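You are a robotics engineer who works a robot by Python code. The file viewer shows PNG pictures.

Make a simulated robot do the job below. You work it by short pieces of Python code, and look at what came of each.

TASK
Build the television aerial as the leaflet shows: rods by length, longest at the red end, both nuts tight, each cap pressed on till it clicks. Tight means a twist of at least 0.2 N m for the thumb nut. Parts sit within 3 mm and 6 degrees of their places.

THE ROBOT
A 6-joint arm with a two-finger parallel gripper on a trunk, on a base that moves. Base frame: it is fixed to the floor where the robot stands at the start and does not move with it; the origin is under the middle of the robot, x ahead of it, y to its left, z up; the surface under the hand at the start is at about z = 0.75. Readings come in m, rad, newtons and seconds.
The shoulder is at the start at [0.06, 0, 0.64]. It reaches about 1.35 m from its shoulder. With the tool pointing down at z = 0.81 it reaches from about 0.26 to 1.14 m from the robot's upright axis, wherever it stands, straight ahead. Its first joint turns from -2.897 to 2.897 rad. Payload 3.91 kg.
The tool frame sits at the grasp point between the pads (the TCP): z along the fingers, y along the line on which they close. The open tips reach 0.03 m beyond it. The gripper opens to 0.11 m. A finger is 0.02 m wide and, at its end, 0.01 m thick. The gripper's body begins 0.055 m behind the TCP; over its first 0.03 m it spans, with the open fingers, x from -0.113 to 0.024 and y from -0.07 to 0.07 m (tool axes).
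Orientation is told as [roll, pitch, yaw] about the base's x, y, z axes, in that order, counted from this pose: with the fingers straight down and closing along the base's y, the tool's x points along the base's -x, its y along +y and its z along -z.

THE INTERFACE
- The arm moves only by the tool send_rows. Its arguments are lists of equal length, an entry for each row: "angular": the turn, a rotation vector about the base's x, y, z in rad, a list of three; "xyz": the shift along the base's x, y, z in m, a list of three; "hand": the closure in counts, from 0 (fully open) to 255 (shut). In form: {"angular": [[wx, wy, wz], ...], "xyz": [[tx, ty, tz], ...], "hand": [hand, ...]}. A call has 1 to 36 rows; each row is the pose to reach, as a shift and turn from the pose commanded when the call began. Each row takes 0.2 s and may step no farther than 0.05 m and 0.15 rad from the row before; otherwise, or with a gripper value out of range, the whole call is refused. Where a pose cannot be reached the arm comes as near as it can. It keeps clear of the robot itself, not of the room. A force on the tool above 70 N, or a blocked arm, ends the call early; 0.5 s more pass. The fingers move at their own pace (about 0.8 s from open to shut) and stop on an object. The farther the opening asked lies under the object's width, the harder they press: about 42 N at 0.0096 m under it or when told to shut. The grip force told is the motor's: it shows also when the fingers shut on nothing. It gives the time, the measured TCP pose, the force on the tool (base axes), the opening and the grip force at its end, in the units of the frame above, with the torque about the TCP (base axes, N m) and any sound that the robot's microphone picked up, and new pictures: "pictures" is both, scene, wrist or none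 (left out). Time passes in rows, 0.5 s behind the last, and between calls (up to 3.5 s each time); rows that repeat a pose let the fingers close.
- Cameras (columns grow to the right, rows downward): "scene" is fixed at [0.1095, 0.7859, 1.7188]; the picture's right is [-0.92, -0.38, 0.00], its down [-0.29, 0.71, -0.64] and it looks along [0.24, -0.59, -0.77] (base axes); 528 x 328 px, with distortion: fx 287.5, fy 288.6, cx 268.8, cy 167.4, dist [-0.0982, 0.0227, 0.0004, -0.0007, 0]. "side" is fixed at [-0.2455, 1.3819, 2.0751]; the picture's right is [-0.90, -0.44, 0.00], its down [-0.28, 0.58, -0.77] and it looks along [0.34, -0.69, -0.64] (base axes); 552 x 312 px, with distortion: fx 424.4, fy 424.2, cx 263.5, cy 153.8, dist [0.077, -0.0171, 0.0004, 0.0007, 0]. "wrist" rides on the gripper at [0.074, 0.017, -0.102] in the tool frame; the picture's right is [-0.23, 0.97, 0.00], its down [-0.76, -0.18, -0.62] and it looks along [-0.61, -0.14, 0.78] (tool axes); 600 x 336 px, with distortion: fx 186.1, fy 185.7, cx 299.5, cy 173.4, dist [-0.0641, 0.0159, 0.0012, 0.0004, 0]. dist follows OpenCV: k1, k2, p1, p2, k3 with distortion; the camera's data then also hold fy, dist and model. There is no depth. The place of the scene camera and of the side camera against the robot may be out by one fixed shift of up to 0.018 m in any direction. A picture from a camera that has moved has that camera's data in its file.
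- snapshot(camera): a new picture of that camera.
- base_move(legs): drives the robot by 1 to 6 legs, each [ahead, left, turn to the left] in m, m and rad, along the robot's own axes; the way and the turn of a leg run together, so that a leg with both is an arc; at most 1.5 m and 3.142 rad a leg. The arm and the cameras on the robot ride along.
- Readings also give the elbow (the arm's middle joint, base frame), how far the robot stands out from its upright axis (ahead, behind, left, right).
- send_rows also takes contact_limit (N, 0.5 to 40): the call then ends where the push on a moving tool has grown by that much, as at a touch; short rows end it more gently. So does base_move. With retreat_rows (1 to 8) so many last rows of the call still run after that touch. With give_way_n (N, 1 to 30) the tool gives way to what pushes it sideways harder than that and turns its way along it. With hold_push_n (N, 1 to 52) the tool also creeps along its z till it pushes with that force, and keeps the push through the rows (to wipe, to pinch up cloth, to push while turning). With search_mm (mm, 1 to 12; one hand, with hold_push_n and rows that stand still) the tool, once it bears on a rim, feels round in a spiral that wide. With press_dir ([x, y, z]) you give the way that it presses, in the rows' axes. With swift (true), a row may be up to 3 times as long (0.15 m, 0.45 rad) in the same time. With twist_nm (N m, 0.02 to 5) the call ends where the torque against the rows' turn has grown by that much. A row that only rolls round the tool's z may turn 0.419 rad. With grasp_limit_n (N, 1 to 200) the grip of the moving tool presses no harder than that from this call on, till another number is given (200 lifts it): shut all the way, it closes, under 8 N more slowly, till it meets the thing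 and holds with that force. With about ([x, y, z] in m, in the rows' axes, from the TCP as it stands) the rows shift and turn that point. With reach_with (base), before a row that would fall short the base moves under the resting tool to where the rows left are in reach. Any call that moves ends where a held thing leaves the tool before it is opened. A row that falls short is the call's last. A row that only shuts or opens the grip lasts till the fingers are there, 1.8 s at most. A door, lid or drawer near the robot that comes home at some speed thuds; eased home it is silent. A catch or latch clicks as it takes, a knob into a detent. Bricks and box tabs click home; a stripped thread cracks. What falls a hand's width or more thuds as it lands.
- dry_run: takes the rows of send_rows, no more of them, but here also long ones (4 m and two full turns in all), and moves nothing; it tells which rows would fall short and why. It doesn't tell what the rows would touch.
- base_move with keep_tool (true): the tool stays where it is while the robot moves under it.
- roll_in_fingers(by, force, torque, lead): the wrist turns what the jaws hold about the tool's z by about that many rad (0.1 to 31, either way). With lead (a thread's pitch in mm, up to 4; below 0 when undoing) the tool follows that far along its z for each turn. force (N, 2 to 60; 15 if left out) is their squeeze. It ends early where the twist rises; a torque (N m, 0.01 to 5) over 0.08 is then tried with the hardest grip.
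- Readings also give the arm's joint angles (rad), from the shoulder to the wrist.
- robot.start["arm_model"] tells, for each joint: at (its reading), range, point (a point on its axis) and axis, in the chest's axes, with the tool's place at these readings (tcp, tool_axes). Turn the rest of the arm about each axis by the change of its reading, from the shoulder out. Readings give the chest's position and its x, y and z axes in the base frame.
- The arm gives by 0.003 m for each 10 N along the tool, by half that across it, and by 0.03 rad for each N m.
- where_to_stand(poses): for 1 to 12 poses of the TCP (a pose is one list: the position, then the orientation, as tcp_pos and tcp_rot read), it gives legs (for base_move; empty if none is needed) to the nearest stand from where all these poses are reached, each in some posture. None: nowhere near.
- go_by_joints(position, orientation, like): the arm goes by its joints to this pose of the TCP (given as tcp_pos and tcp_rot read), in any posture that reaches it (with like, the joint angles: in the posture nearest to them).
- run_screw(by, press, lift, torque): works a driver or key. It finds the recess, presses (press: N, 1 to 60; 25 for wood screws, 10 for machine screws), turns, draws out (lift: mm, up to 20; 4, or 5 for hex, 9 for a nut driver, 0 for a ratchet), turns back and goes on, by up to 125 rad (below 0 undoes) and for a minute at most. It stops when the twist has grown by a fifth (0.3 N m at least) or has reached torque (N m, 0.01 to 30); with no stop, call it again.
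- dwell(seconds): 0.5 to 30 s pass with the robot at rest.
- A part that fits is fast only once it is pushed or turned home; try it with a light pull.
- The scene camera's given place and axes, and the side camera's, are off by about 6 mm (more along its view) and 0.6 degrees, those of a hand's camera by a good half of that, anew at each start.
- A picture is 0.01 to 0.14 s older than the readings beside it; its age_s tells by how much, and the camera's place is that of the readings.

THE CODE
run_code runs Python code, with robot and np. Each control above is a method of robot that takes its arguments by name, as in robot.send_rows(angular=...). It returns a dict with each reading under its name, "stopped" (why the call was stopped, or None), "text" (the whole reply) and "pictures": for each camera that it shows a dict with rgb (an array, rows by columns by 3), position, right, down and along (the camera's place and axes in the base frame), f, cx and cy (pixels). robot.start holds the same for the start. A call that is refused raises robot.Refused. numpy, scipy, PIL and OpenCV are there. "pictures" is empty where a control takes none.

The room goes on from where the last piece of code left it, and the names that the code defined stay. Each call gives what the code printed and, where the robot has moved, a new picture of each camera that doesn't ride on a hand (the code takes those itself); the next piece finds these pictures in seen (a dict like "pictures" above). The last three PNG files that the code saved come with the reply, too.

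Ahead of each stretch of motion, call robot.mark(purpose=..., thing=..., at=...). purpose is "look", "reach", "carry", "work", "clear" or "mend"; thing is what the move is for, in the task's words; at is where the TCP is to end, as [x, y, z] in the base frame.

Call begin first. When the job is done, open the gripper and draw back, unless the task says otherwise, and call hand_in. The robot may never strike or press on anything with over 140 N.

Request:
begin()

```text
The code runs in /workdir/runs/start0.
time_s: 0.0
tcp_pos: [0.5121, -0.3006, 1.1238]
tcp_rot: [0.002, -0.001, 0.0]
contact_force: [0.1, 1.3, 0.0]
torque: [0.0, 0.02, -0.02]
gripper_width: 0.1099
grip_force: 0.0
joint angles: [0.588, -0.079, 0.0, 1.557, 0.002, 1.662, -0.59]
elbow: [0.0633, -0.0017, 1.2348]
robot x, y, heading: [0.0008, -0.0012, -0.003]
stands out: [0.634, 0.305, 0.305, 0.371]
chest position: [0.0622, -0.0006, 0.6389]
chest axes: [[1.0, 0.0, -0.0023], [0.0, 1.0, 0.0009], [0.0023, -0.0009, 1.0]]
at 0 s; pictures: scene, side
```

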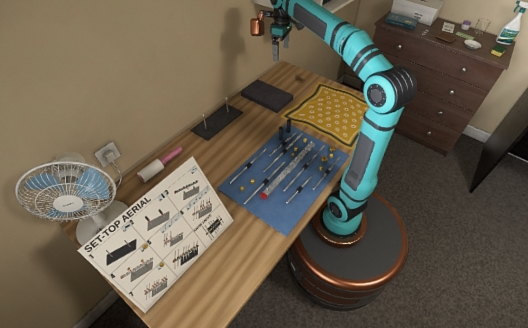

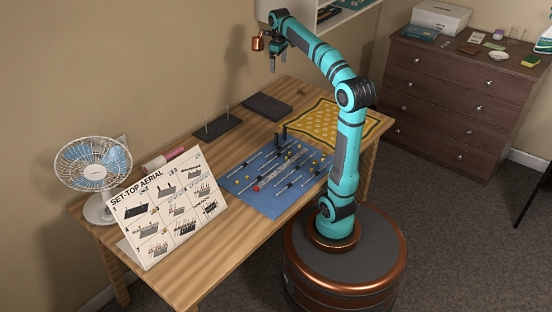

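```python
from PIL import Image
import cv2, os
print(robot.start.keys())
print({k:v for k,v in robot.start.items() if k not in('pictures',)})
for k,p in robot.start['pictures'].items(): print(k,{a:b for a,b in p.items() if a!='rgb'})
w=robot.snapshot(camera='wrist')
print(w.keys()); print(w['text'])
pw=w['pictures']['wrist']
print({a:b for a,b in pw.items() if a!='rgb'})
def up(rgb,box=None,s=3,name='a.png'):
    im=Image.fromarray(rgb)
    if box: im=im.crop(box)
    im=im.resize((int(im.width*s),int(im.height*s)),Image.BICUBIC); im.save(name)
up(pw['rgb'],None,2,'w.png')
sc=robot.start['pictures']['scene']
up(sc['rgb'],(70,145,240,320),6,'leaf.png')
up(sc['rgb'],(180,80,370,240),6,'mat.png')
```

```text
dict_keys(['stopped', 'text', 'time_s', 'tcp_pos', 'tcp_rot', 'contact_force', 'torque', 'gripper_width', 'grip_force', 'joint angles', 'elbow', 'robot x, y, heading', 'stands out', 'chest position', 'chest axes', 'pictures', 'arm_model'])
{'stopped': None, 'text': 'time_s: 0.0\ntcp_pos: [0.5121, -0.3006, 1.1238]\ntcp_rot: [0.002, -0.001, 0.0]\ncontact_force: [0.1, 1.3, 0.0]\ntorque: [0.0, 0.02, -0.02]\ngripper_width: 0.1099\ngrip_force: 0.0\njoint angles: [0.588, -0.079, 0.0, 1.557, 0.002, 1.662, -0.59]\nelbow: [0.0633, -0.0017, 1.2348]\nrobot x, y, heading: [0.0008, -0.0012, -0.003]\nstands out: [0.634, 0.305, 0.305, 0.371]\nchest position: [0.0622, -0.0006, 0.6389]\nchest axes: [[1.0, 0.0, -0.0023], [0.0, 1.0, 0.0009], [0.0023, -0.0009, 1.0]]', 'time_s': 0.0, 'tcp_pos': [0.5121, -0.3006, 1.1238], 'tcp_rot': [0.002, -0.001, 0.0], 'contact_force': [0.1, 1.3, 0.0], 'torque': [0.0, 0.02, -0.02], 'gripper_width': 0.1099, 'grip_force': 0.0, 'joint angles': [0.588, -0.079, 0.0, 1.557, 0.002, 1.662, -0.59], 'elbow': [0.0633, -0.0017, 1.2348], 'robot x, y, heading': [0.0008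, -0.0012, -0.003], 'stands out': [0.634, 0.305, 0.305, 0.371], 'chest position': [0.0622, -0.0006, 0.6389], 'chest axes': [[1.0, 0.0, -0.0023], [0.0, 1.0, 0.0009], [0.0023, -0.0009, 1.0]], 'arm_model': {'at': [0.58905, -0.07871, 0.0, 1.55701, 0.00105, 1.6619, -0.58922], 'range': [[-2.86234, 2.86234], [-1.46608, 2.05949], [0.0, 0.0], [0.03491, 2.56563], [-2.86234, 2.86234], [-2.00713, 2.00713], [-3.00197, 3.00197]], 'point': [[-0.0011, 0.0005, -0.1493], [-0.0015, 0.0006, 0.0007], [-0.0135, 0.0085, 0.1779], [-0.0033, 0.0014, 0.5953], [0.1379, -0.093, 0.6579], [0.4459, -0.2988, 0.6932], [0.4462, -0.2988, 0.6232]], 'axis': [[0.0023, -0.0009, -1.0], [0.5555, 0.8315, 0.0005], [0.0, 0.0, 0.0], [0.5555, 0.8315, 0.0005], [0.8277, -0.5531, 0.0949], [0.5555, 0.8315, 0.0016], [0.0042, -0.0008, -1.0]], 'slides': [False, False, False, False, False, False, False], 'tcp': [0.4468, -0.299, 0.4882], 'tool_axes': [[-1.0, -0.0002, -0.0041], [-0.0002, 1.0, -0.0008], [0.0042, -0.0008, -1.0]]}}
scene {'position': array([0.1095, 0.7859, 1.7188]), 'right': array([-0.9246, -0.381 ,  0.    ]), 'down': array([-0.2937,  0.7127, -0.6371]), 'along': array([ 0.2427, -0.589 , -0.7708]), 'f': 287.5, 'cx': 268.8, 'cy': 167.4, 'fy': 288.6, 'dist': array([-0.0982,  0.0227,  0.0004, -0.0007,  0.    ]), 'model': 'radial', 'age_s': 0.075}
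wrist {'position': array([ 0.4379, -0.2838,  1.2256]), 'right': array([0.225 , 0.9744, 0.0029]), 'down': array([ 0.762 , -0.1778,  0.6227]), 'along': array([ 0.6072, -0.138 , -0.7824]), 'f': 186.1, 'cx': 299.5, 'cy': 173.4, 'fy': 185.7, 'dist': array([-0.0641,  0.0159,  0.0012,  0.0004,  0.    ]), 'model': 'radial', 'age_s': 0.048}
side {'position': array([-0.2455,  1.3819,  2.0751]), 'right': array([-0.8983, -0.4395,  0.    ]), 'down': array([-0.2816,  0.5757, -0.7676]), 'along': array([ 0.3373, -0.6895, -0.6409]), 'f': 424.4, 'cx': 263.5, 'cy': 153.8, 'fy': 424.2, 'dist': array([ 0.077 , -0.0171,  0.0004,  0.0007,  0.    ]), 'model': 'radial', 'age_s': 0.103}
dict_keys(['stopped', 'text', 'taken', 'pictures'])
taken
{'position': array([ 0.4379, -0.2838,  1.2256]), 'right': array([0.225 , 0.9744, 0.0029]), 'down': array([ 0.762 , -0.1778,  0.6227]), 'along': array([ 0.6072, -0.138 , -0.7824]), 'f': 186.1, 'cx': 299.5, 'cy': 173.4, 'fy': 185.7, 'dist': array([-0.0641,  0.0159,  0.0012,  0.0004,  0.    ]), 'model': 'radial', 'age_s': 0.048}
at 0 s; pictures: w.png, leaf.png, mat.png
```

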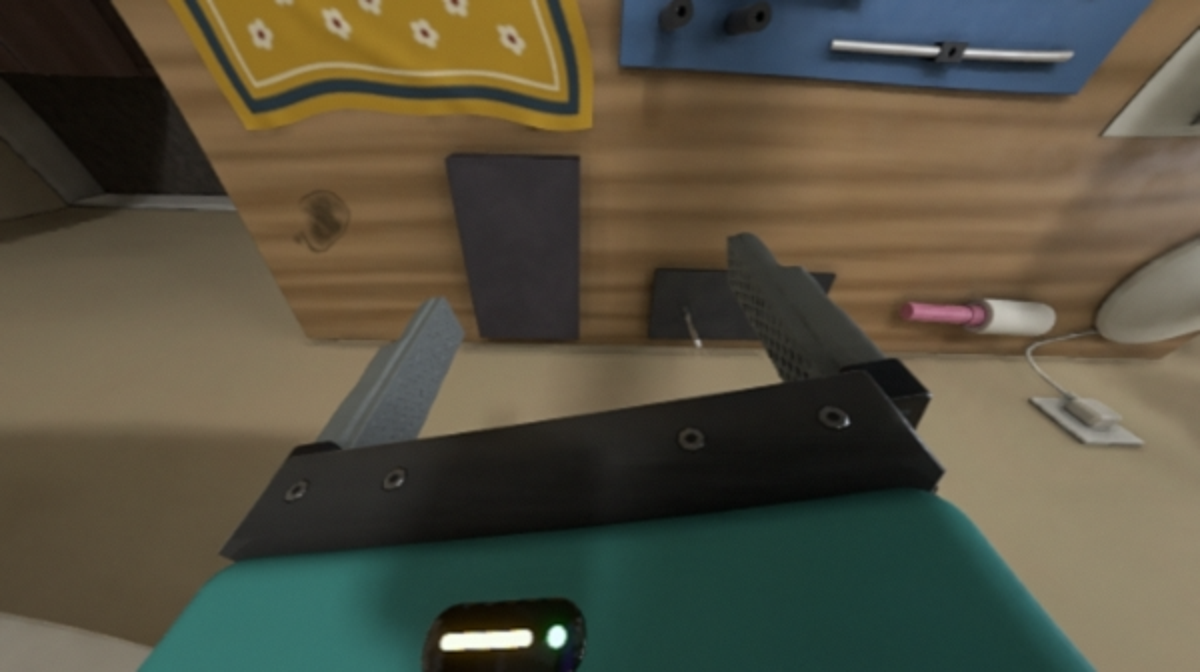

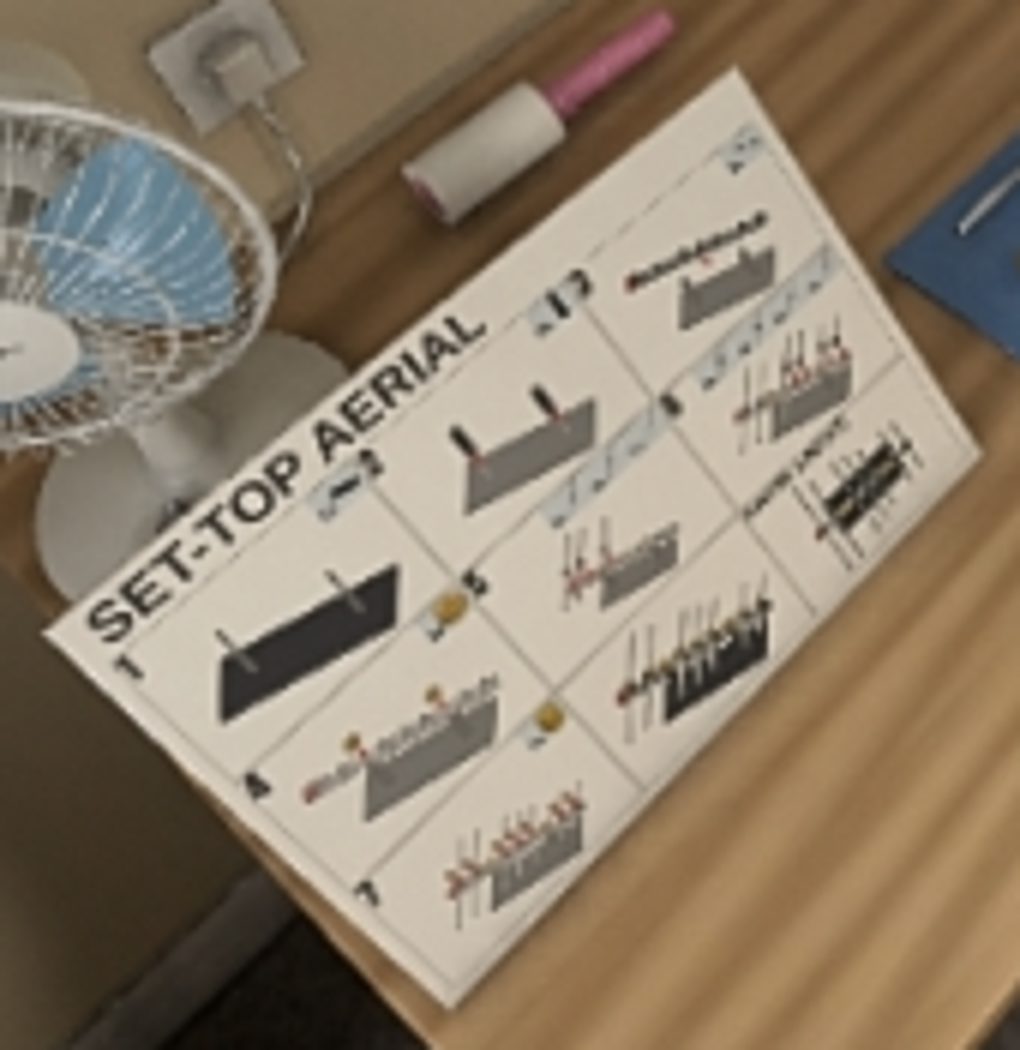

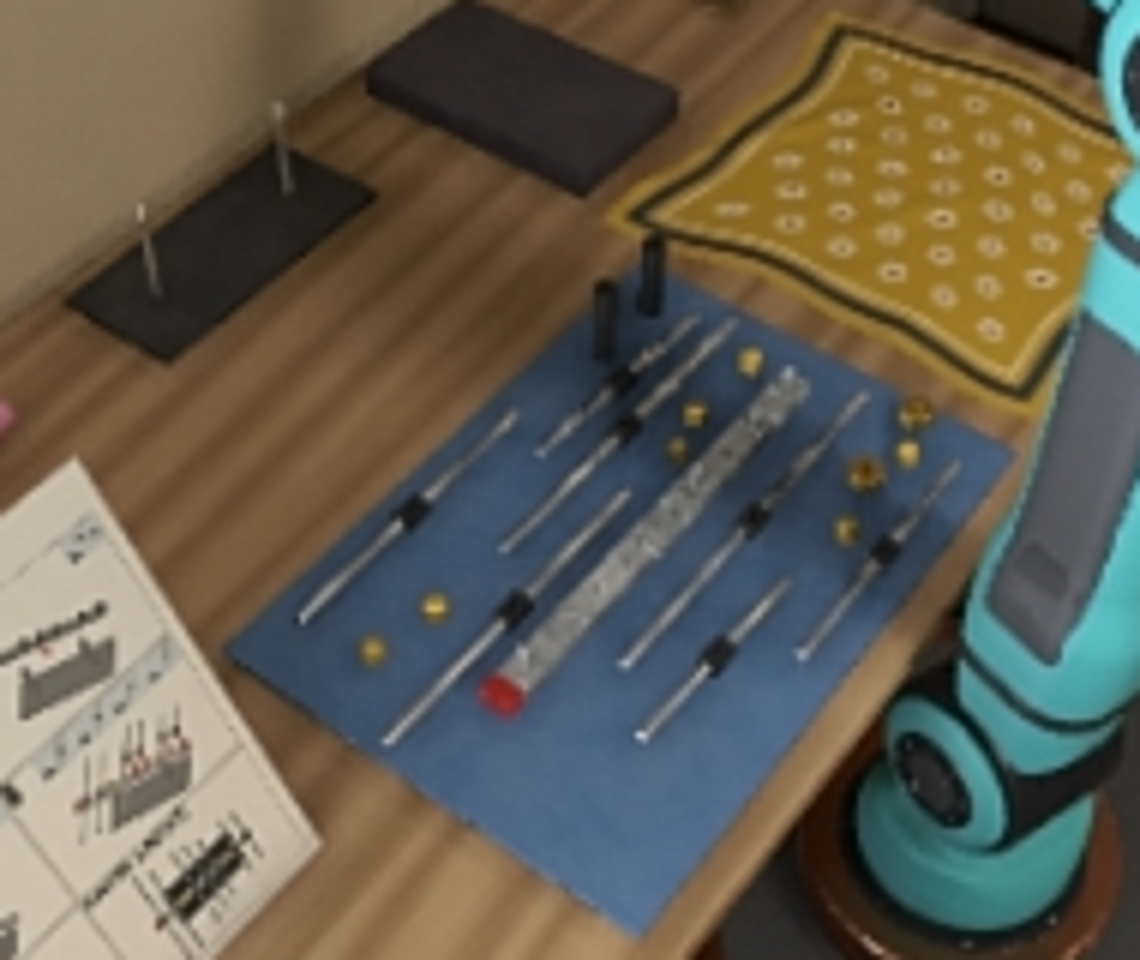

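```python
from scipy.spatial.transform import Rotation as Rot
def K(p): return np.array([[p['f'],0,p['cx']],[0,p.get('fy',p['f']),p['cy']],[0,0,1.]])
def Rm(p):
    R=np.array([p['right'],p['down'],p['along']],float)
    U,S,Vt=np.linalg.svd(R); return U@Vt
def ray(p,uv):
    uv=np.array(uv,float).reshape(-1,1,2)
    n=cv2.undistortPointsIter(uv,K(p),np.array(p['dist'],float),None,None,(cv2.TERM_CRITERIA_COUNT|cv2.TERM_CRITERIA_EPS,100,1e-10)).reshape(-1,2)
    d=np.c_[n,np.ones(len(n))]@Rm(p)
    return d/np.linalg.norm(d,axis=1)[:,None]
def onz(p,uv,z):
    d=ray(p,uv); t=(z-p['position'][2])/d[:,2]
    return p['position']+d*t[:,None]
def proj(p,P):
    P=np.array(P,float).reshape(-1,3)
    Q=(P-p['position'])@Rm(p).T
    x=Q[:,0]/Q[:,2]; y=Q[:,1]/Q[:,2]
    k1,k2,p1,p2,k3=p['dist']; r2=x*x+y*y
    f=1+k1*r2+k2*r2*r2+k3*r2**3
    xd=x*f+2*p1*x*y+p2*(r2+2*x*x); yd=y*f+p1*(r2+2*y*y)+2*p2*x*y
    return np.c_[p['f']*xd+p['cx'],p.get('fy',p['f'])*yd+p['cy']]
def tri(obs):
    A=np.zeros((3,3));b=np.zeros(3)
    for p,uv in obs:
        d=ray(p,uv)[0]; M=np.eye(3)-np.outer(d,d); A+=M;b+=M@p['position']
    X=np.linalg.solve(A,b)
    return X,[np.round(proj(p,X)[0]-np.array(uv),2) for p,uv in obs]
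def avg(cam,n=12):
    acc=None
    for i in range(n):
        p=robot.snapshot(camera=cam)['pictures'][cam]
        acc=p['rgb'].astype(float) if acc is None else acc+p['rgb']
    p=dict(p); p['f32']=(acc/n).astype(np.float32); p['rgb']=np.clip(acc/n+.5,0,255).astype(np.uint8); return p
def ortho(p,x0,x1,y0,y1,z,res=0.0005,name=None,grid=None,gain=1.0):
    # picture: up = +x, left = +y
    xs=np.arange(x1,x0,-res); ys=np.arange(y1,y0,-res)
    X,Y=np.meshgrid(xs,ys,indexing='ij')
    uv=proj(p,np.c_[X.ravel(),Y.ravel(),np.full(X.size,z)]).astype(np.float32)
    im=cv2.remap(p.get('f32',p['rgb']),uv[:,0].reshape(X.shape),uv[:,1].reshape(X.shape),cv2.INTER_CUBIC)
    im=np.clip(im*gain,0,255).astype(np.uint8).copy()
    if grid:
        for gx in np.arange(np.ceil(x0/grid)*grid,x1,grid):
            r=int(round((x1-gx)/res)); cv2.line(im,(0,r),(12,r),(255,255,0),1); cv2.putText(im,'%.3f'%gx,(14,r+4),0,0.4,(255,255,0),1)
            for gy in np.arange(np.ceil(y0/grid)*grid,y1,grid):
                c=int(round((y1-gy)/res)); cv2.circle(im,(c,r),1,(255,0,255),-1)
        for gy in np.arange(np.ceil(y0/grid)*grid,y1,grid):
            c=int(round((y1-gy)/res)); cv2.line(im,(c,0),(c,12),(255,255,0),1); cv2.putText(im,'%.3f'%gy,(c-20,24),0,0.4,(255,255,0),1)
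    if name: Image.fromarray(im).save(name)
    return im
np.set_printoptions(precision=4,suppress=True,linewidth=150)
S0=avg('scene',20); D0=avg('side',20); W0=avg('wrist',10)
ortho(S0,0.25,0.95,-0.4,0.4,0.755,0.0007,'o1.png',0.05)
ortho(D0,0.25,0.95,-0.4,0.4,0.755,0.0007,'o2.png',0.05)
ortho(W0,0.25,0.95,-0.4,0.4,0.755,0.0007,'o3.png',0.05)
```

```text
at 0 s; pictures: o1.png, o2.png, o3.png
```

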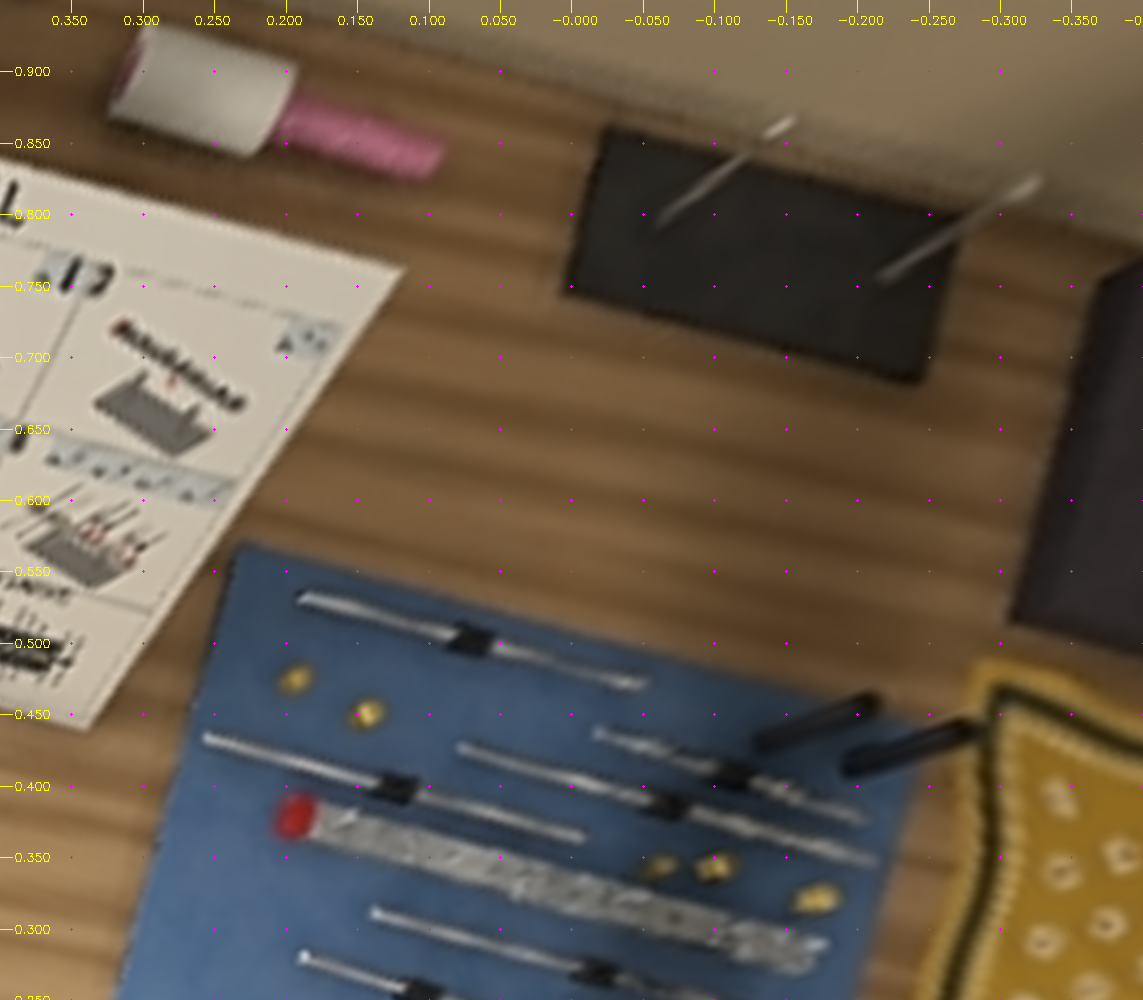

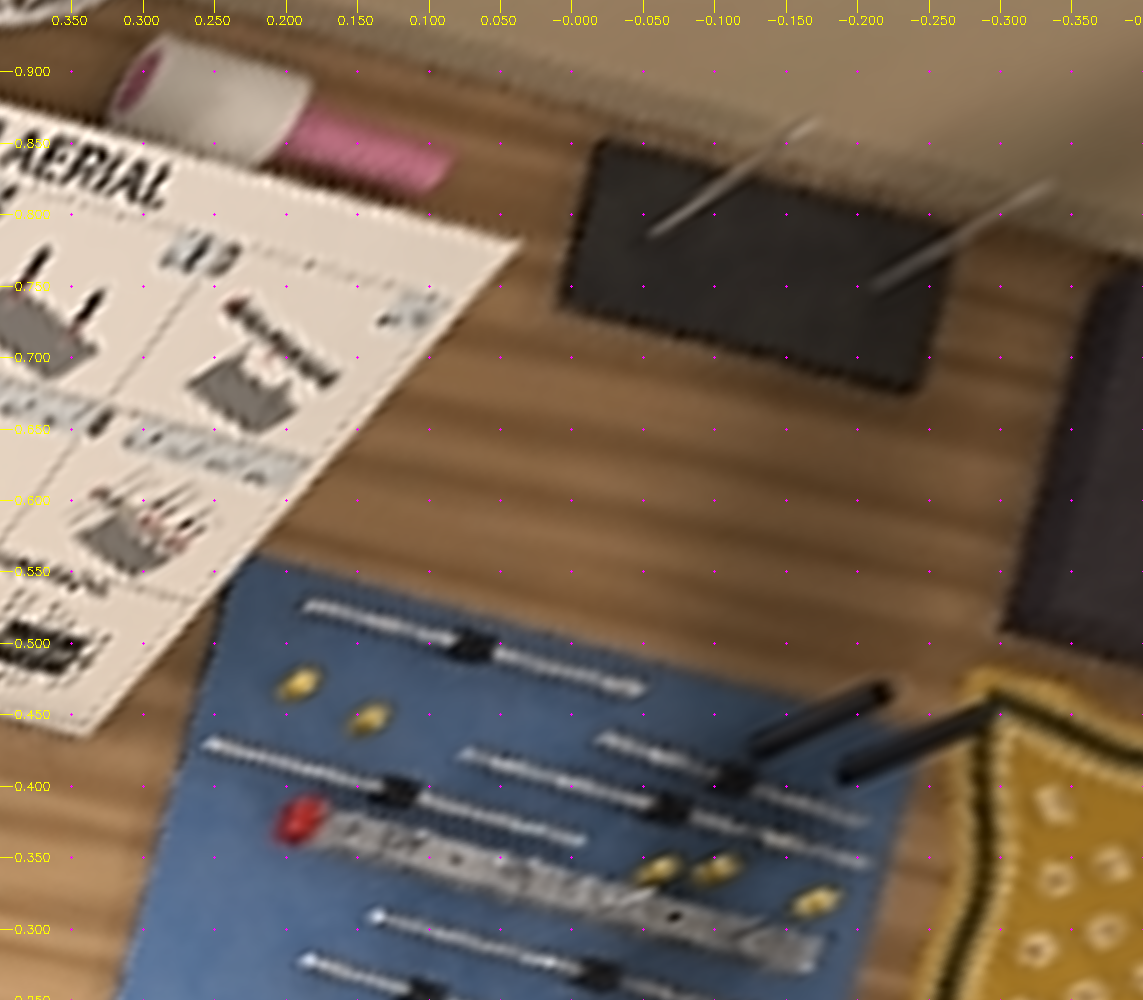

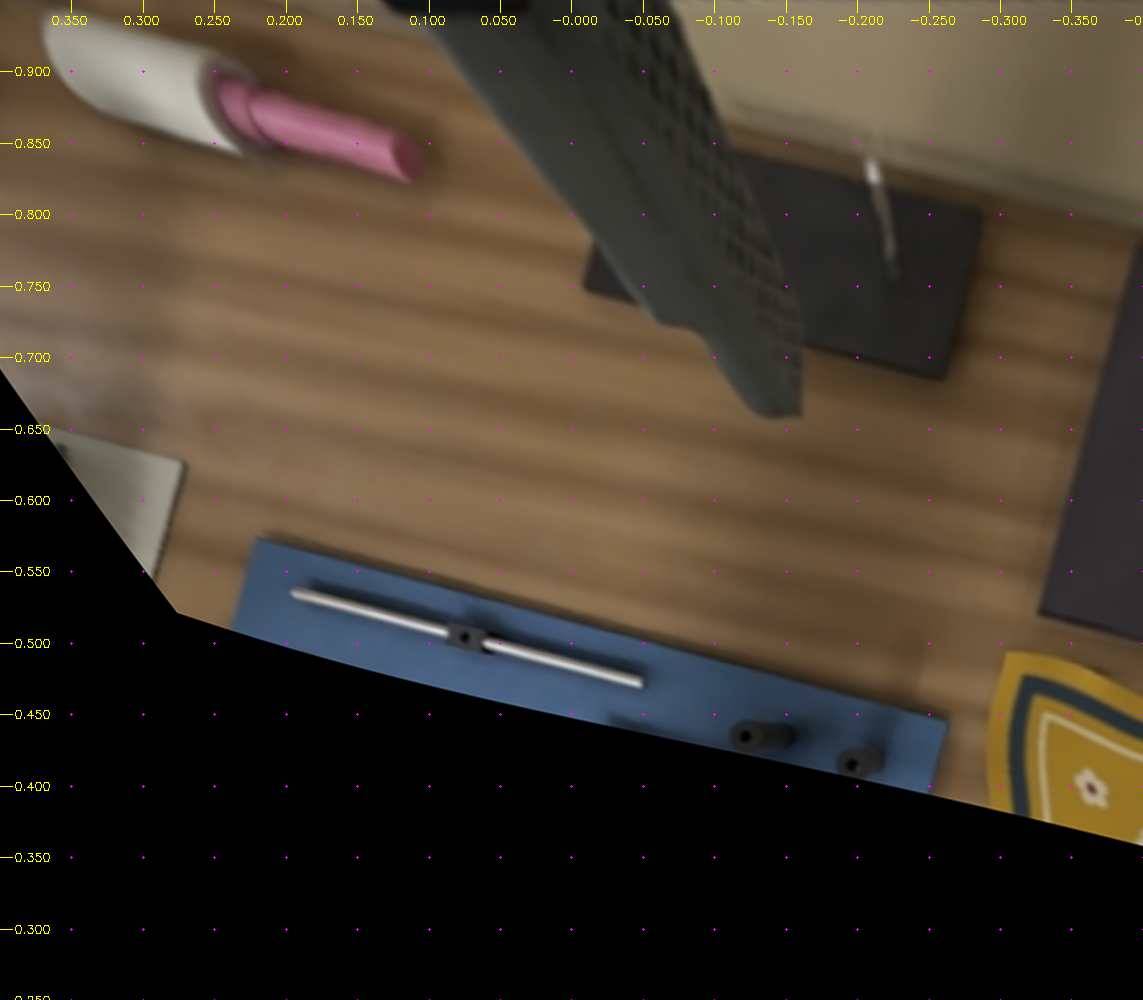

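```python
ortho(S0,0.08,0.62,-0.3,0.36,0.755,0.0006,'o1.png',0.05)
def warp(p,c,W=1400,H=1000,name='l.png'):
    M=cv2.getPerspectiveTransform(np.float32([[0,0],[W,0],[W,H],[0,H]]),np.float32(c))
    im=cv2.warpPerspective(p['f32'],M,(W,H),flags=cv2.INTER_LANCZOS4|cv2.WARP_INVERSE_MAP)
    Image.fromarray(np.clip(im,0,255).astype(np.uint8)).save(name)
c=np.array([[42,635],[737,65],[982,458],[452,1008]])/6+[70,145]-0.5
warp(S0,c,name='l1.png')
up(D0['rgb'],(95,135,235,280),7,'l2.png')
```

```text
at 0 s; pictures: o1.png, l1.png, l2.png
```

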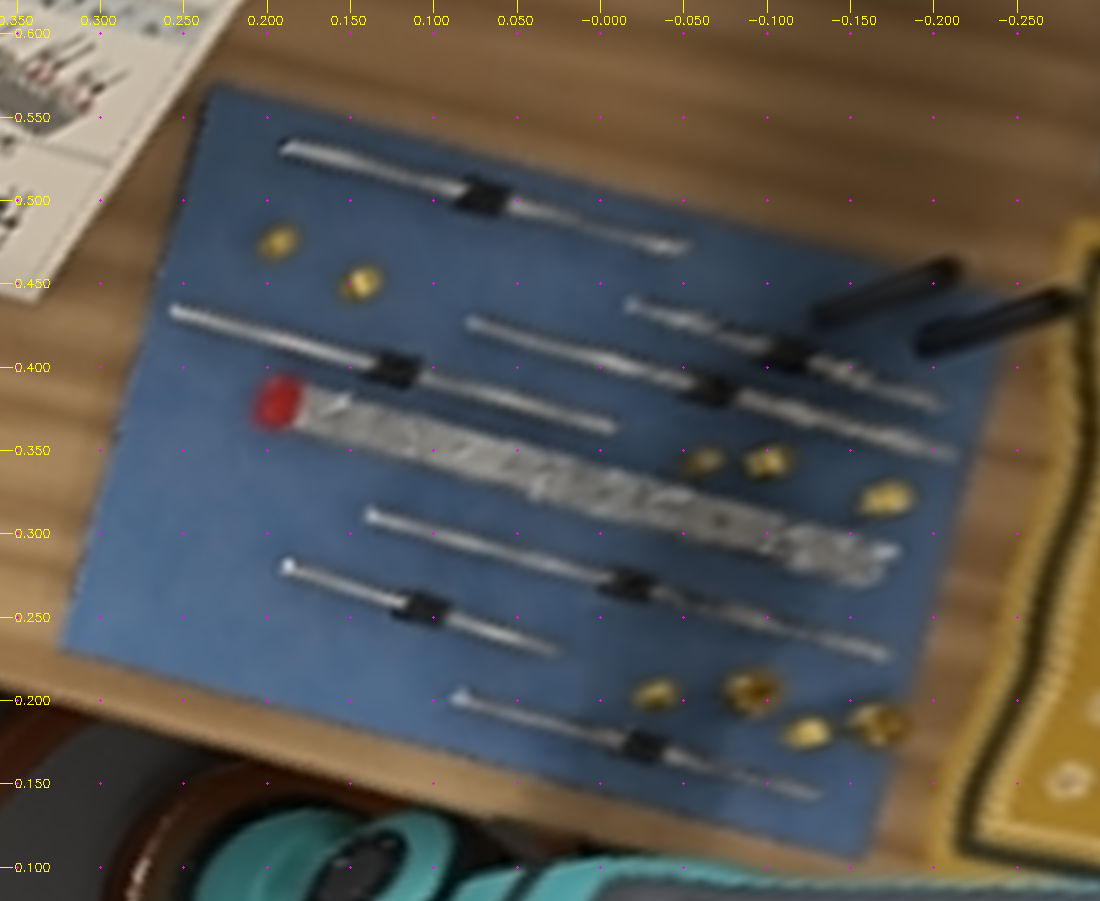

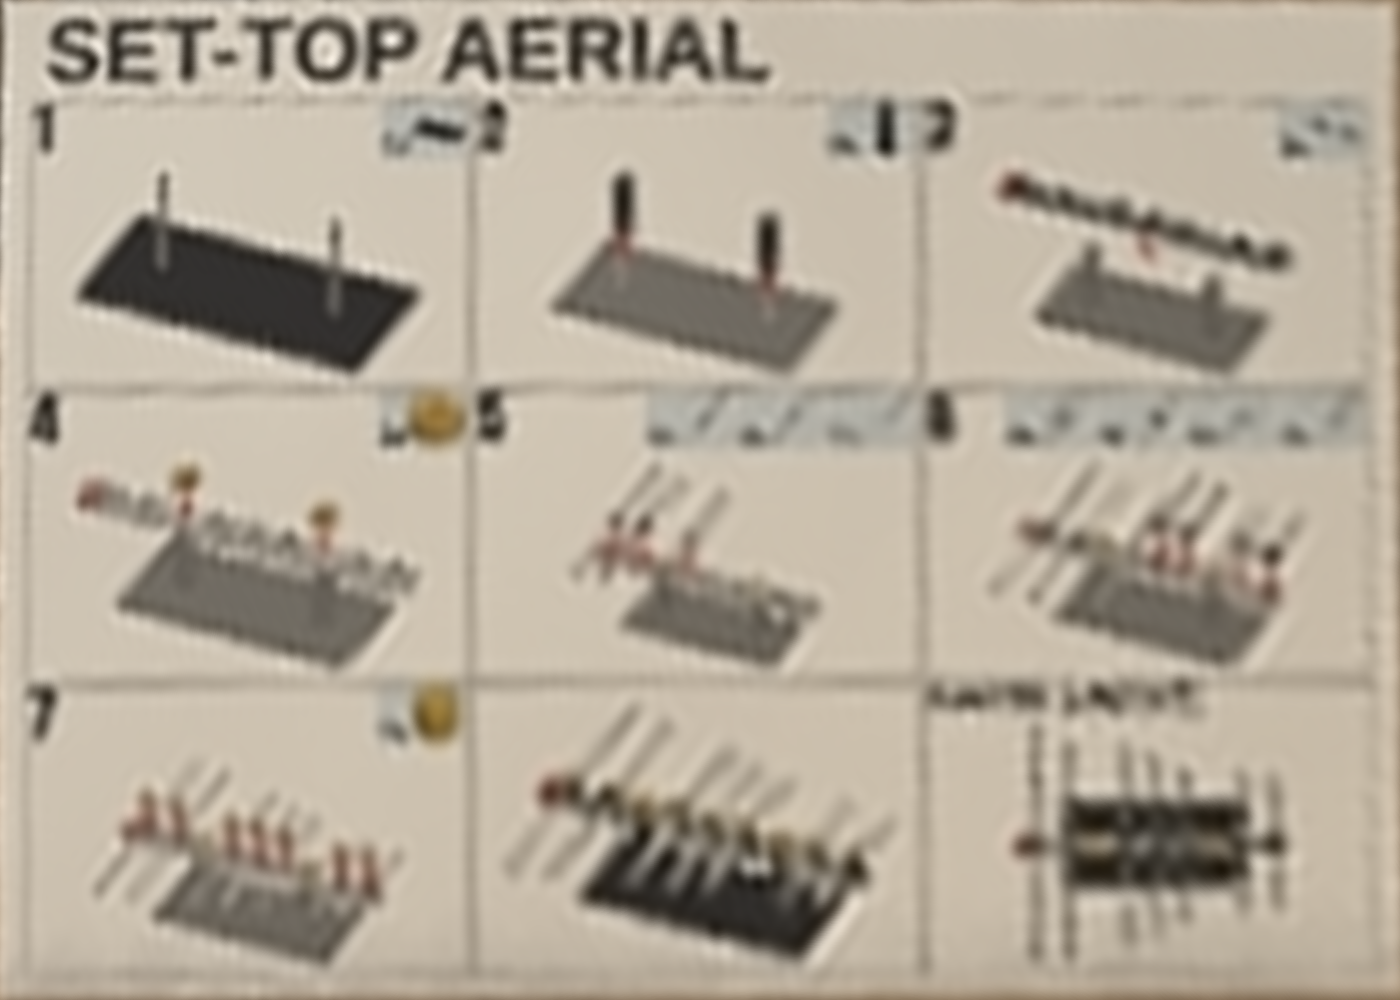

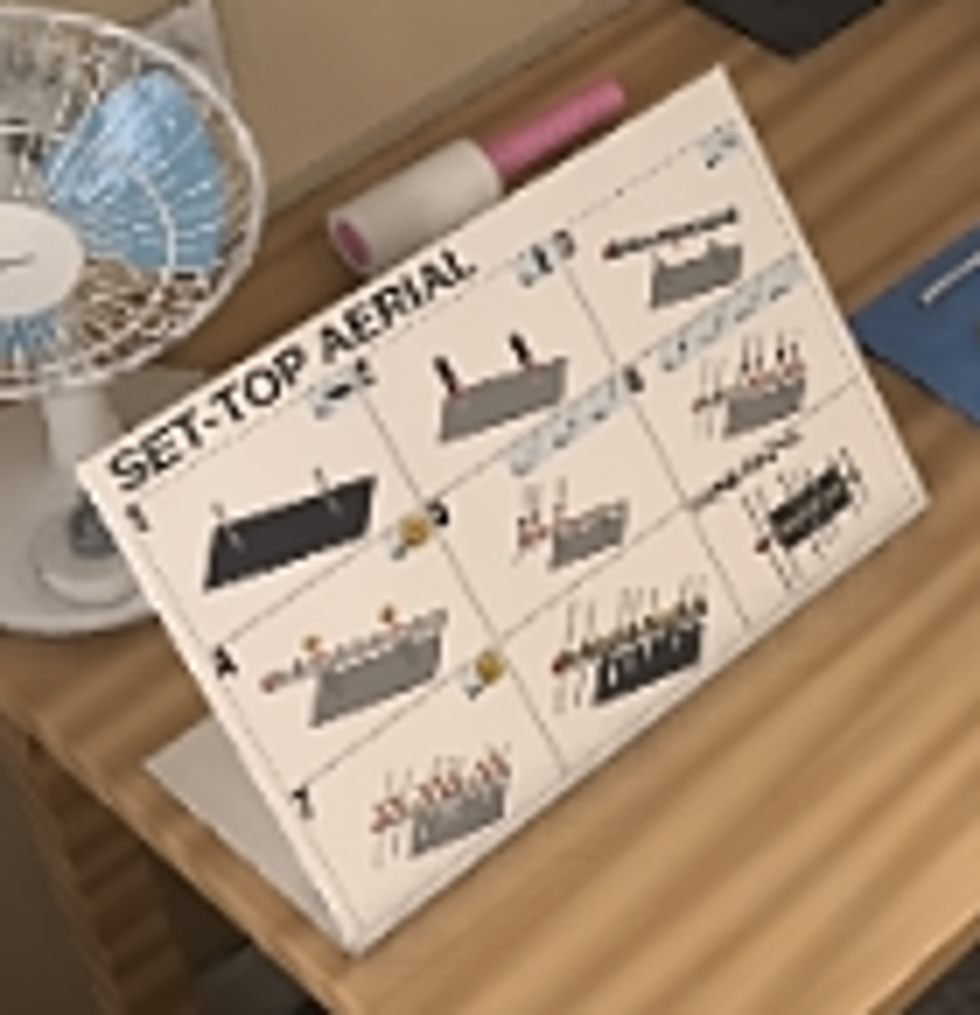

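```python
up(S0['rgb'],(0,0,400,240),3.5,'a.png')
up(D0['rgb'],(60,0,420,230),3.8,'b.png')
up(W0['rgb'],(280,0,600,240),4.4,'c.png')
print(proj(S0,[[0.06,0,0.64],[0.0633,0,1.2348],[0.5121,-0.3006,1.1238],[0,0,0.3]]))
```

```text
[[345.513  199.0311]
 [385.0988  86.1204]
 [278.608   45.7517]
 [343.1244 237.4449]]
at 0 s; pictures: a.png, b.png, c.png
```

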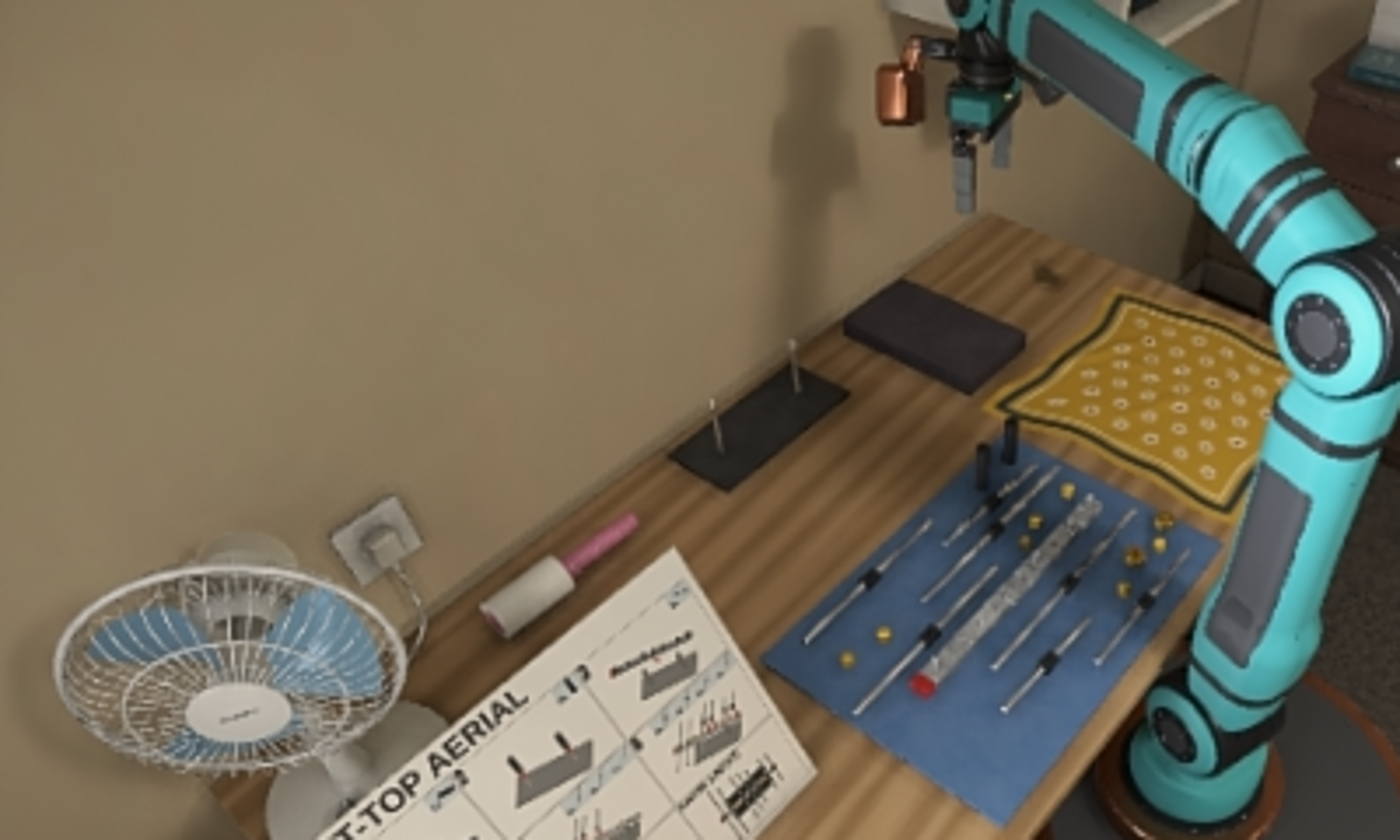

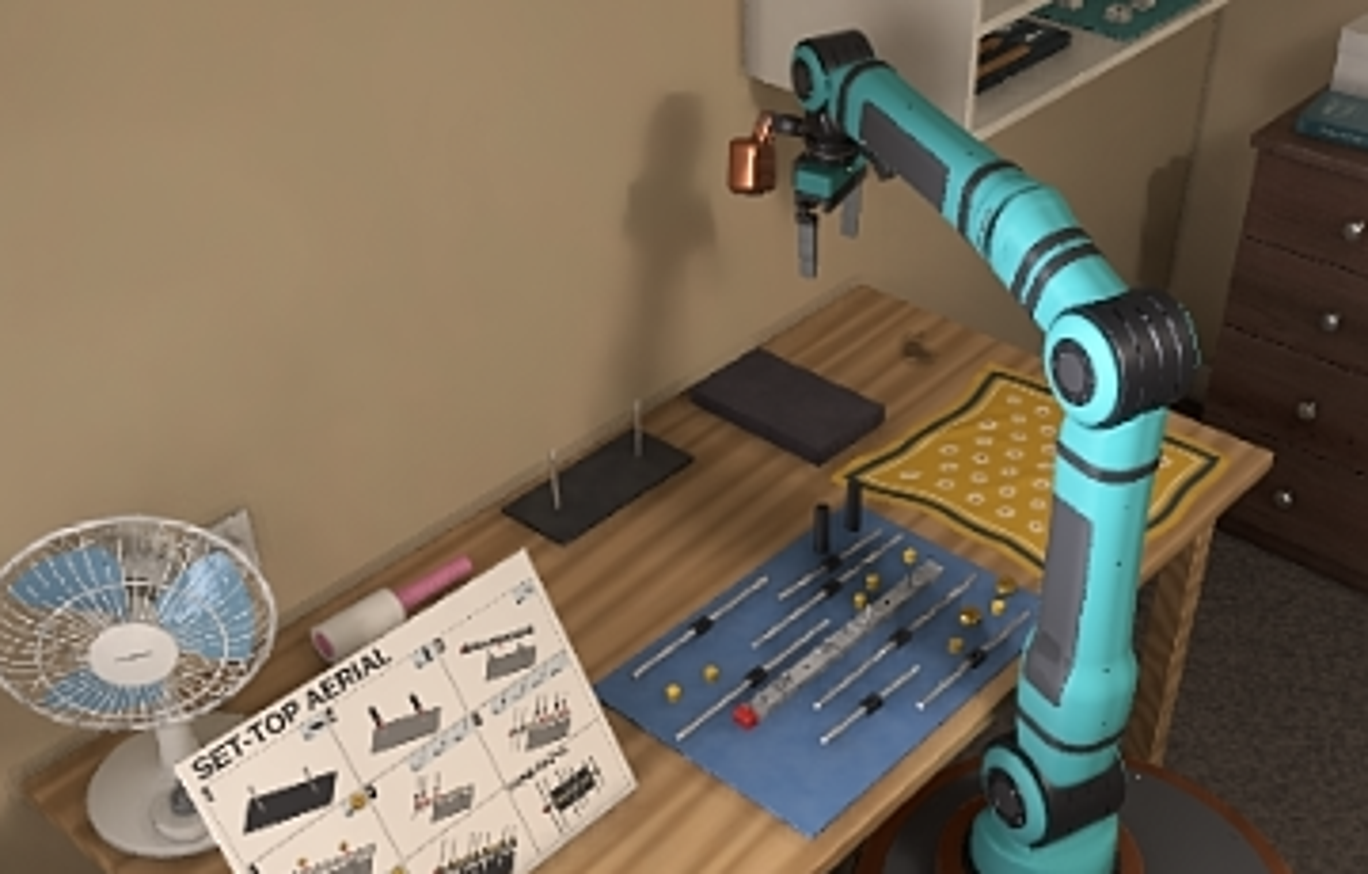

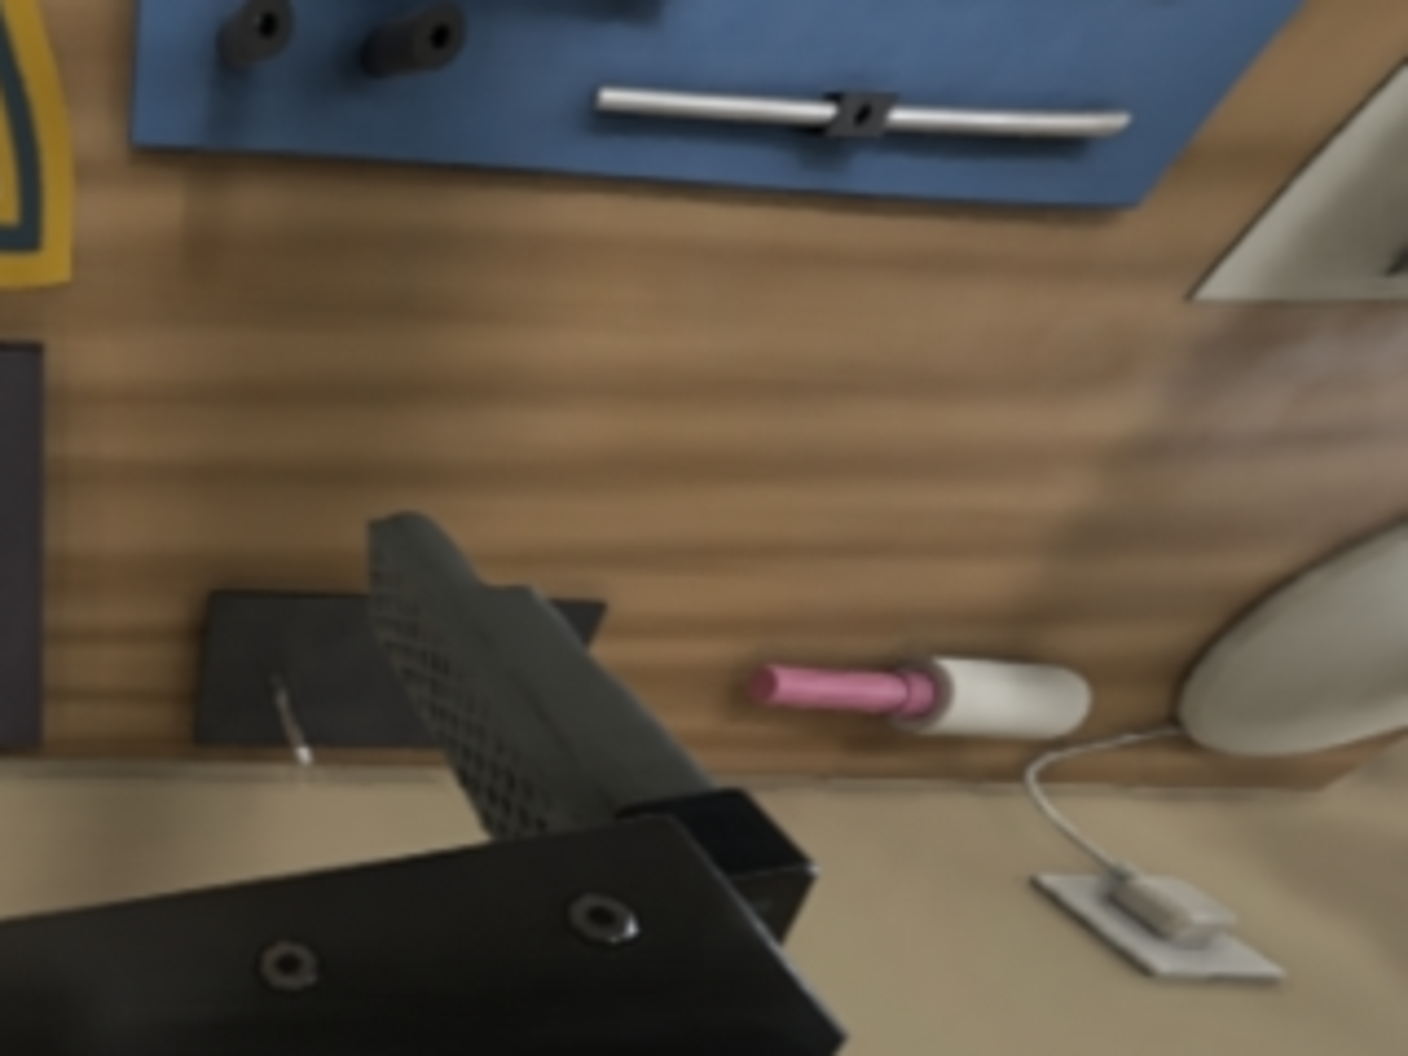

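```python
a=lambda x,y:(S0,[(x+.5)/3.5-.5,(y+.5)/3.5-.5])
b=lambda x,y:(D0,[(x+.5)/3.8-.5+60,(y+.5)/3.8-.5])
c=lambda x,y:(W0,[(x+.5)/4.4-.5+280,(y+.5)/4.4-.5])
th=np.radians(-14); U=np.array([np.cos(th),np.sin(th),0]); V=np.array([-np.sin(th),np.cos(th),0])
def T(n,*o):
    X,r=tri(o); print(n,X,'u,v',round(X@U,4),round(X@V,4),r); return X
T('socket top right',a(397,495),c(1152,977))
T('socket top left',a(331,534),c(1284,975))
T('socket bot right',a(424,543),c(1032,878))
T('stud R top',a(792,340),b(637,399),c(307,762))
T('stud R bot',a(798,392),b(638,456),c(272,668))
T('stud L top',a(713,398),b(552,449))
T('plate nl',a(727,491),b(564,545),c(607,603))
T('plate nr',a(851,394),b(693,461),c(211,592))
T('plate fr',a(791,364),b(634,428),c(193,744))
T('mat fl',a(764,664),b(596,690),c(1138,207))
T('mat fr',a(1003,431),c(133,148))
T('sleeve1 top',a(984,447),b(822,509),c(440,36))
T('sleeve2 top',a(1011,423),b(854,483),c(268,22))
T('hub',a(871,576),b(703,624),c(863,114))
T('table fr',a(988,214),b(859,285))
T('shelf',a(886,8),b(748,77))
T('leaf tr',a(674,546),b(525,548))
T('leaf br',a(817,771),b(637,787))
for n,o in [('tableback',c(200,760)),('tableback',c(900,785)),('line',c(200,780)),('tb',a(600,492)),('tfront',a(1080,790)),('tfront',b(930,760)),('tfrontR',b(1272,453))]:
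    X=onz(o[0],o[1],0.75)[0]; print(n,X,X@U,X@V)
```

```text
socket top right [0.9907 0.2886 0.925 ] u,v 0.8915 0.5197 [array([-0.45, -0.58]), array([-0.27, -1.02])]
socket top left [1.0112 0.3688 0.9268] u,v 0.8919 0.6025 [array([0.28, 0.34]), array([0.2, 0.6])]
socket bot right [0.9898 0.2893 0.8421] u,v 0.8904 0.5201 [array([-0.18, -0.2 ]), array([-0.07, -0.34])]
stud R top [ 0.7561 -0.2233  0.8442] u,v 0.7877 -0.0338 [array([ 0.18, -0.06]), array([-0.72, -0.54]), array([-0.25, -1.59])]
stud R bot [ 0.7586 -0.2255  0.7439] u,v 0.7907 -0.0353 [array([0.32, 0.38]), array([-0.14, -0.23]), array([0.03, 0.36])]
stud L top [ 0.8018 -0.0792  0.834 ] u,v 0.7971 0.1172 [array([0.31, 0.13]), array([-0.28, -0.14])]
plate nl [ 0.7499 -0.0033  0.7457] u,v 0.7284 0.1782 [array([0.6 , 0.11]), array([-1.14, -0.62]), array([-0.25, -1.27])]
plate nr [ 0.6897 -0.2591  0.7372] u,v 0.7319 -0.0845 [array([-0.17,  0.15]), array([-0.42, -0.51]), array([-0.41, -1.27])]
plate fr [ 0.8058 -0.2884  0.7411] u,v 0.8516 -0.0849 [array([ 0.11, -0.21]), array([-0.81, -0.49]), array([-0.28, -1.63])]
mat fl [0.5673 0.2259 0.7472] u,v 0.4958 0.3565 [array([ 0.3, -1.3]), array([-2.07,  0.18]), array([ 0.64, -4.66])]
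mat fr [ 0.4464 -0.2622  0.744 ] u,v 0.4966 -0.1464 [array([-0.07, -0.01]), array([-0.08, -0.17])]
sleeve1 top [ 0.4334 -0.143   0.8152] u,v 0.4552 -0.0339 [array([-0.18,  0.51]), array([-0.19, -0.51]), array([-0.5 , -1.12])]
sleeve2 top [ 0.4168 -0.2071  0.8154] u,v 0.4545 -0.1001 [array([ 0.2 , -0.28]), array([-0.23,  0.25]), array([-0.02, -0.14])]
hub [0.4998 0.0702 0.7589] u,v 0.468 0.189 [array([0.13, 0.15]), array([-0.88, -0.44]), array([-0.35, -2.05])]
table fr [ 0.7003 -0.8792  0.7029] u,v 0.8922 -0.6837 [array([-0.05,  0.24]), array([ 0.06, -0.24])]
shelf [ 0.6924 -0.4488  1.2269] u,v 0.7804 -0.2679 [array([0.67, 0.39]), array([-0.59, -0.36])]
leaf tr [0.5859 0.293  1.0075] u,v 0.4976 0.426 [array([0.95, 0.33]), array([-0.76, -0.33])]
leaf br [0.4427 0.3319 0.7413] u,v 0.3493 0.4291 [array([ 0.62, -0.02]), array([-0.56, -0.02])]
tableback [ 0.8216 -0.2856  0.75  ] 0.8662791193172185 -0.07832420323079316
tableback [0.9739 0.2609 0.75  ] 0.881901101446105 0.488755742405788
line [ 0.8407 -0.2883  0.75  ] 0.8854970859930759 -0.07634417641705606
tb [0.9127 0.0683 0.75  ] 0.8690303340100066 0.28703311118644115
tfront [0.1697 0.2499 0.75  ] 0.1041646443939638 0.28354322839996454
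tfront [0.1585 0.1557 0.75  ] 0.11610474361770858 0.18942345214816605
tfrontR [-0.0493 -0.6146  0.75  ] 0.10088002586753625 -0.6082316989126945
at 0 s; pictures: none, as the robot has not moved
```

```python
robot.mark(purpose='reach',thing='aerial base and the parts on the mat',at=[0.322,-0.2,1.124])
r=robot.base_move(legs=[[-0.19,0.10,0.0]])
print(r['text'])
W1=avg('wrist',10); W1['tcp']=(r['tcp_pos'],r['tcp_rot'])
W0['tcp']=(robot.start['tcp_pos'],robot.start['tcp_rot'])
up(W1['rgb'],None,2.4,'w.png')
ortho(W1,0.15,0.9,-0.4,0.36,0.75,0.0007,'o1.png',0.05);
```

```text
time_s: 2.0
tcp_pos: [0.3192, -0.2016, 1.1255]
tcp_rot: [0.002, 0.001, -0.002]
contact_force: [-0.4, 0.4, 0.0]
torque: [0.03, 0.0, 0.0]
gripper_width: 0.1099
grip_force: 0.0
joint angles: [0.59, -0.079, 0.0, 1.557, 0.002, 1.663, -0.59]
elbow: [-0.1333, 0.0995, 1.2364]
robot x, y, heading: [-0.1922, 0.0978, -0.001]
stands out: [0.633, 0.305, 0.305, 0.371]
chest position: [-0.1317, 0.0993, 0.64]
chest axes: [[1.0, -0.0013, -0.0022], [0.0013, 1.0, 0.0009], [0.0022, -0.0009, 1.0]]
at 2 s; pictures: scene, side, w.png, o1.png
```

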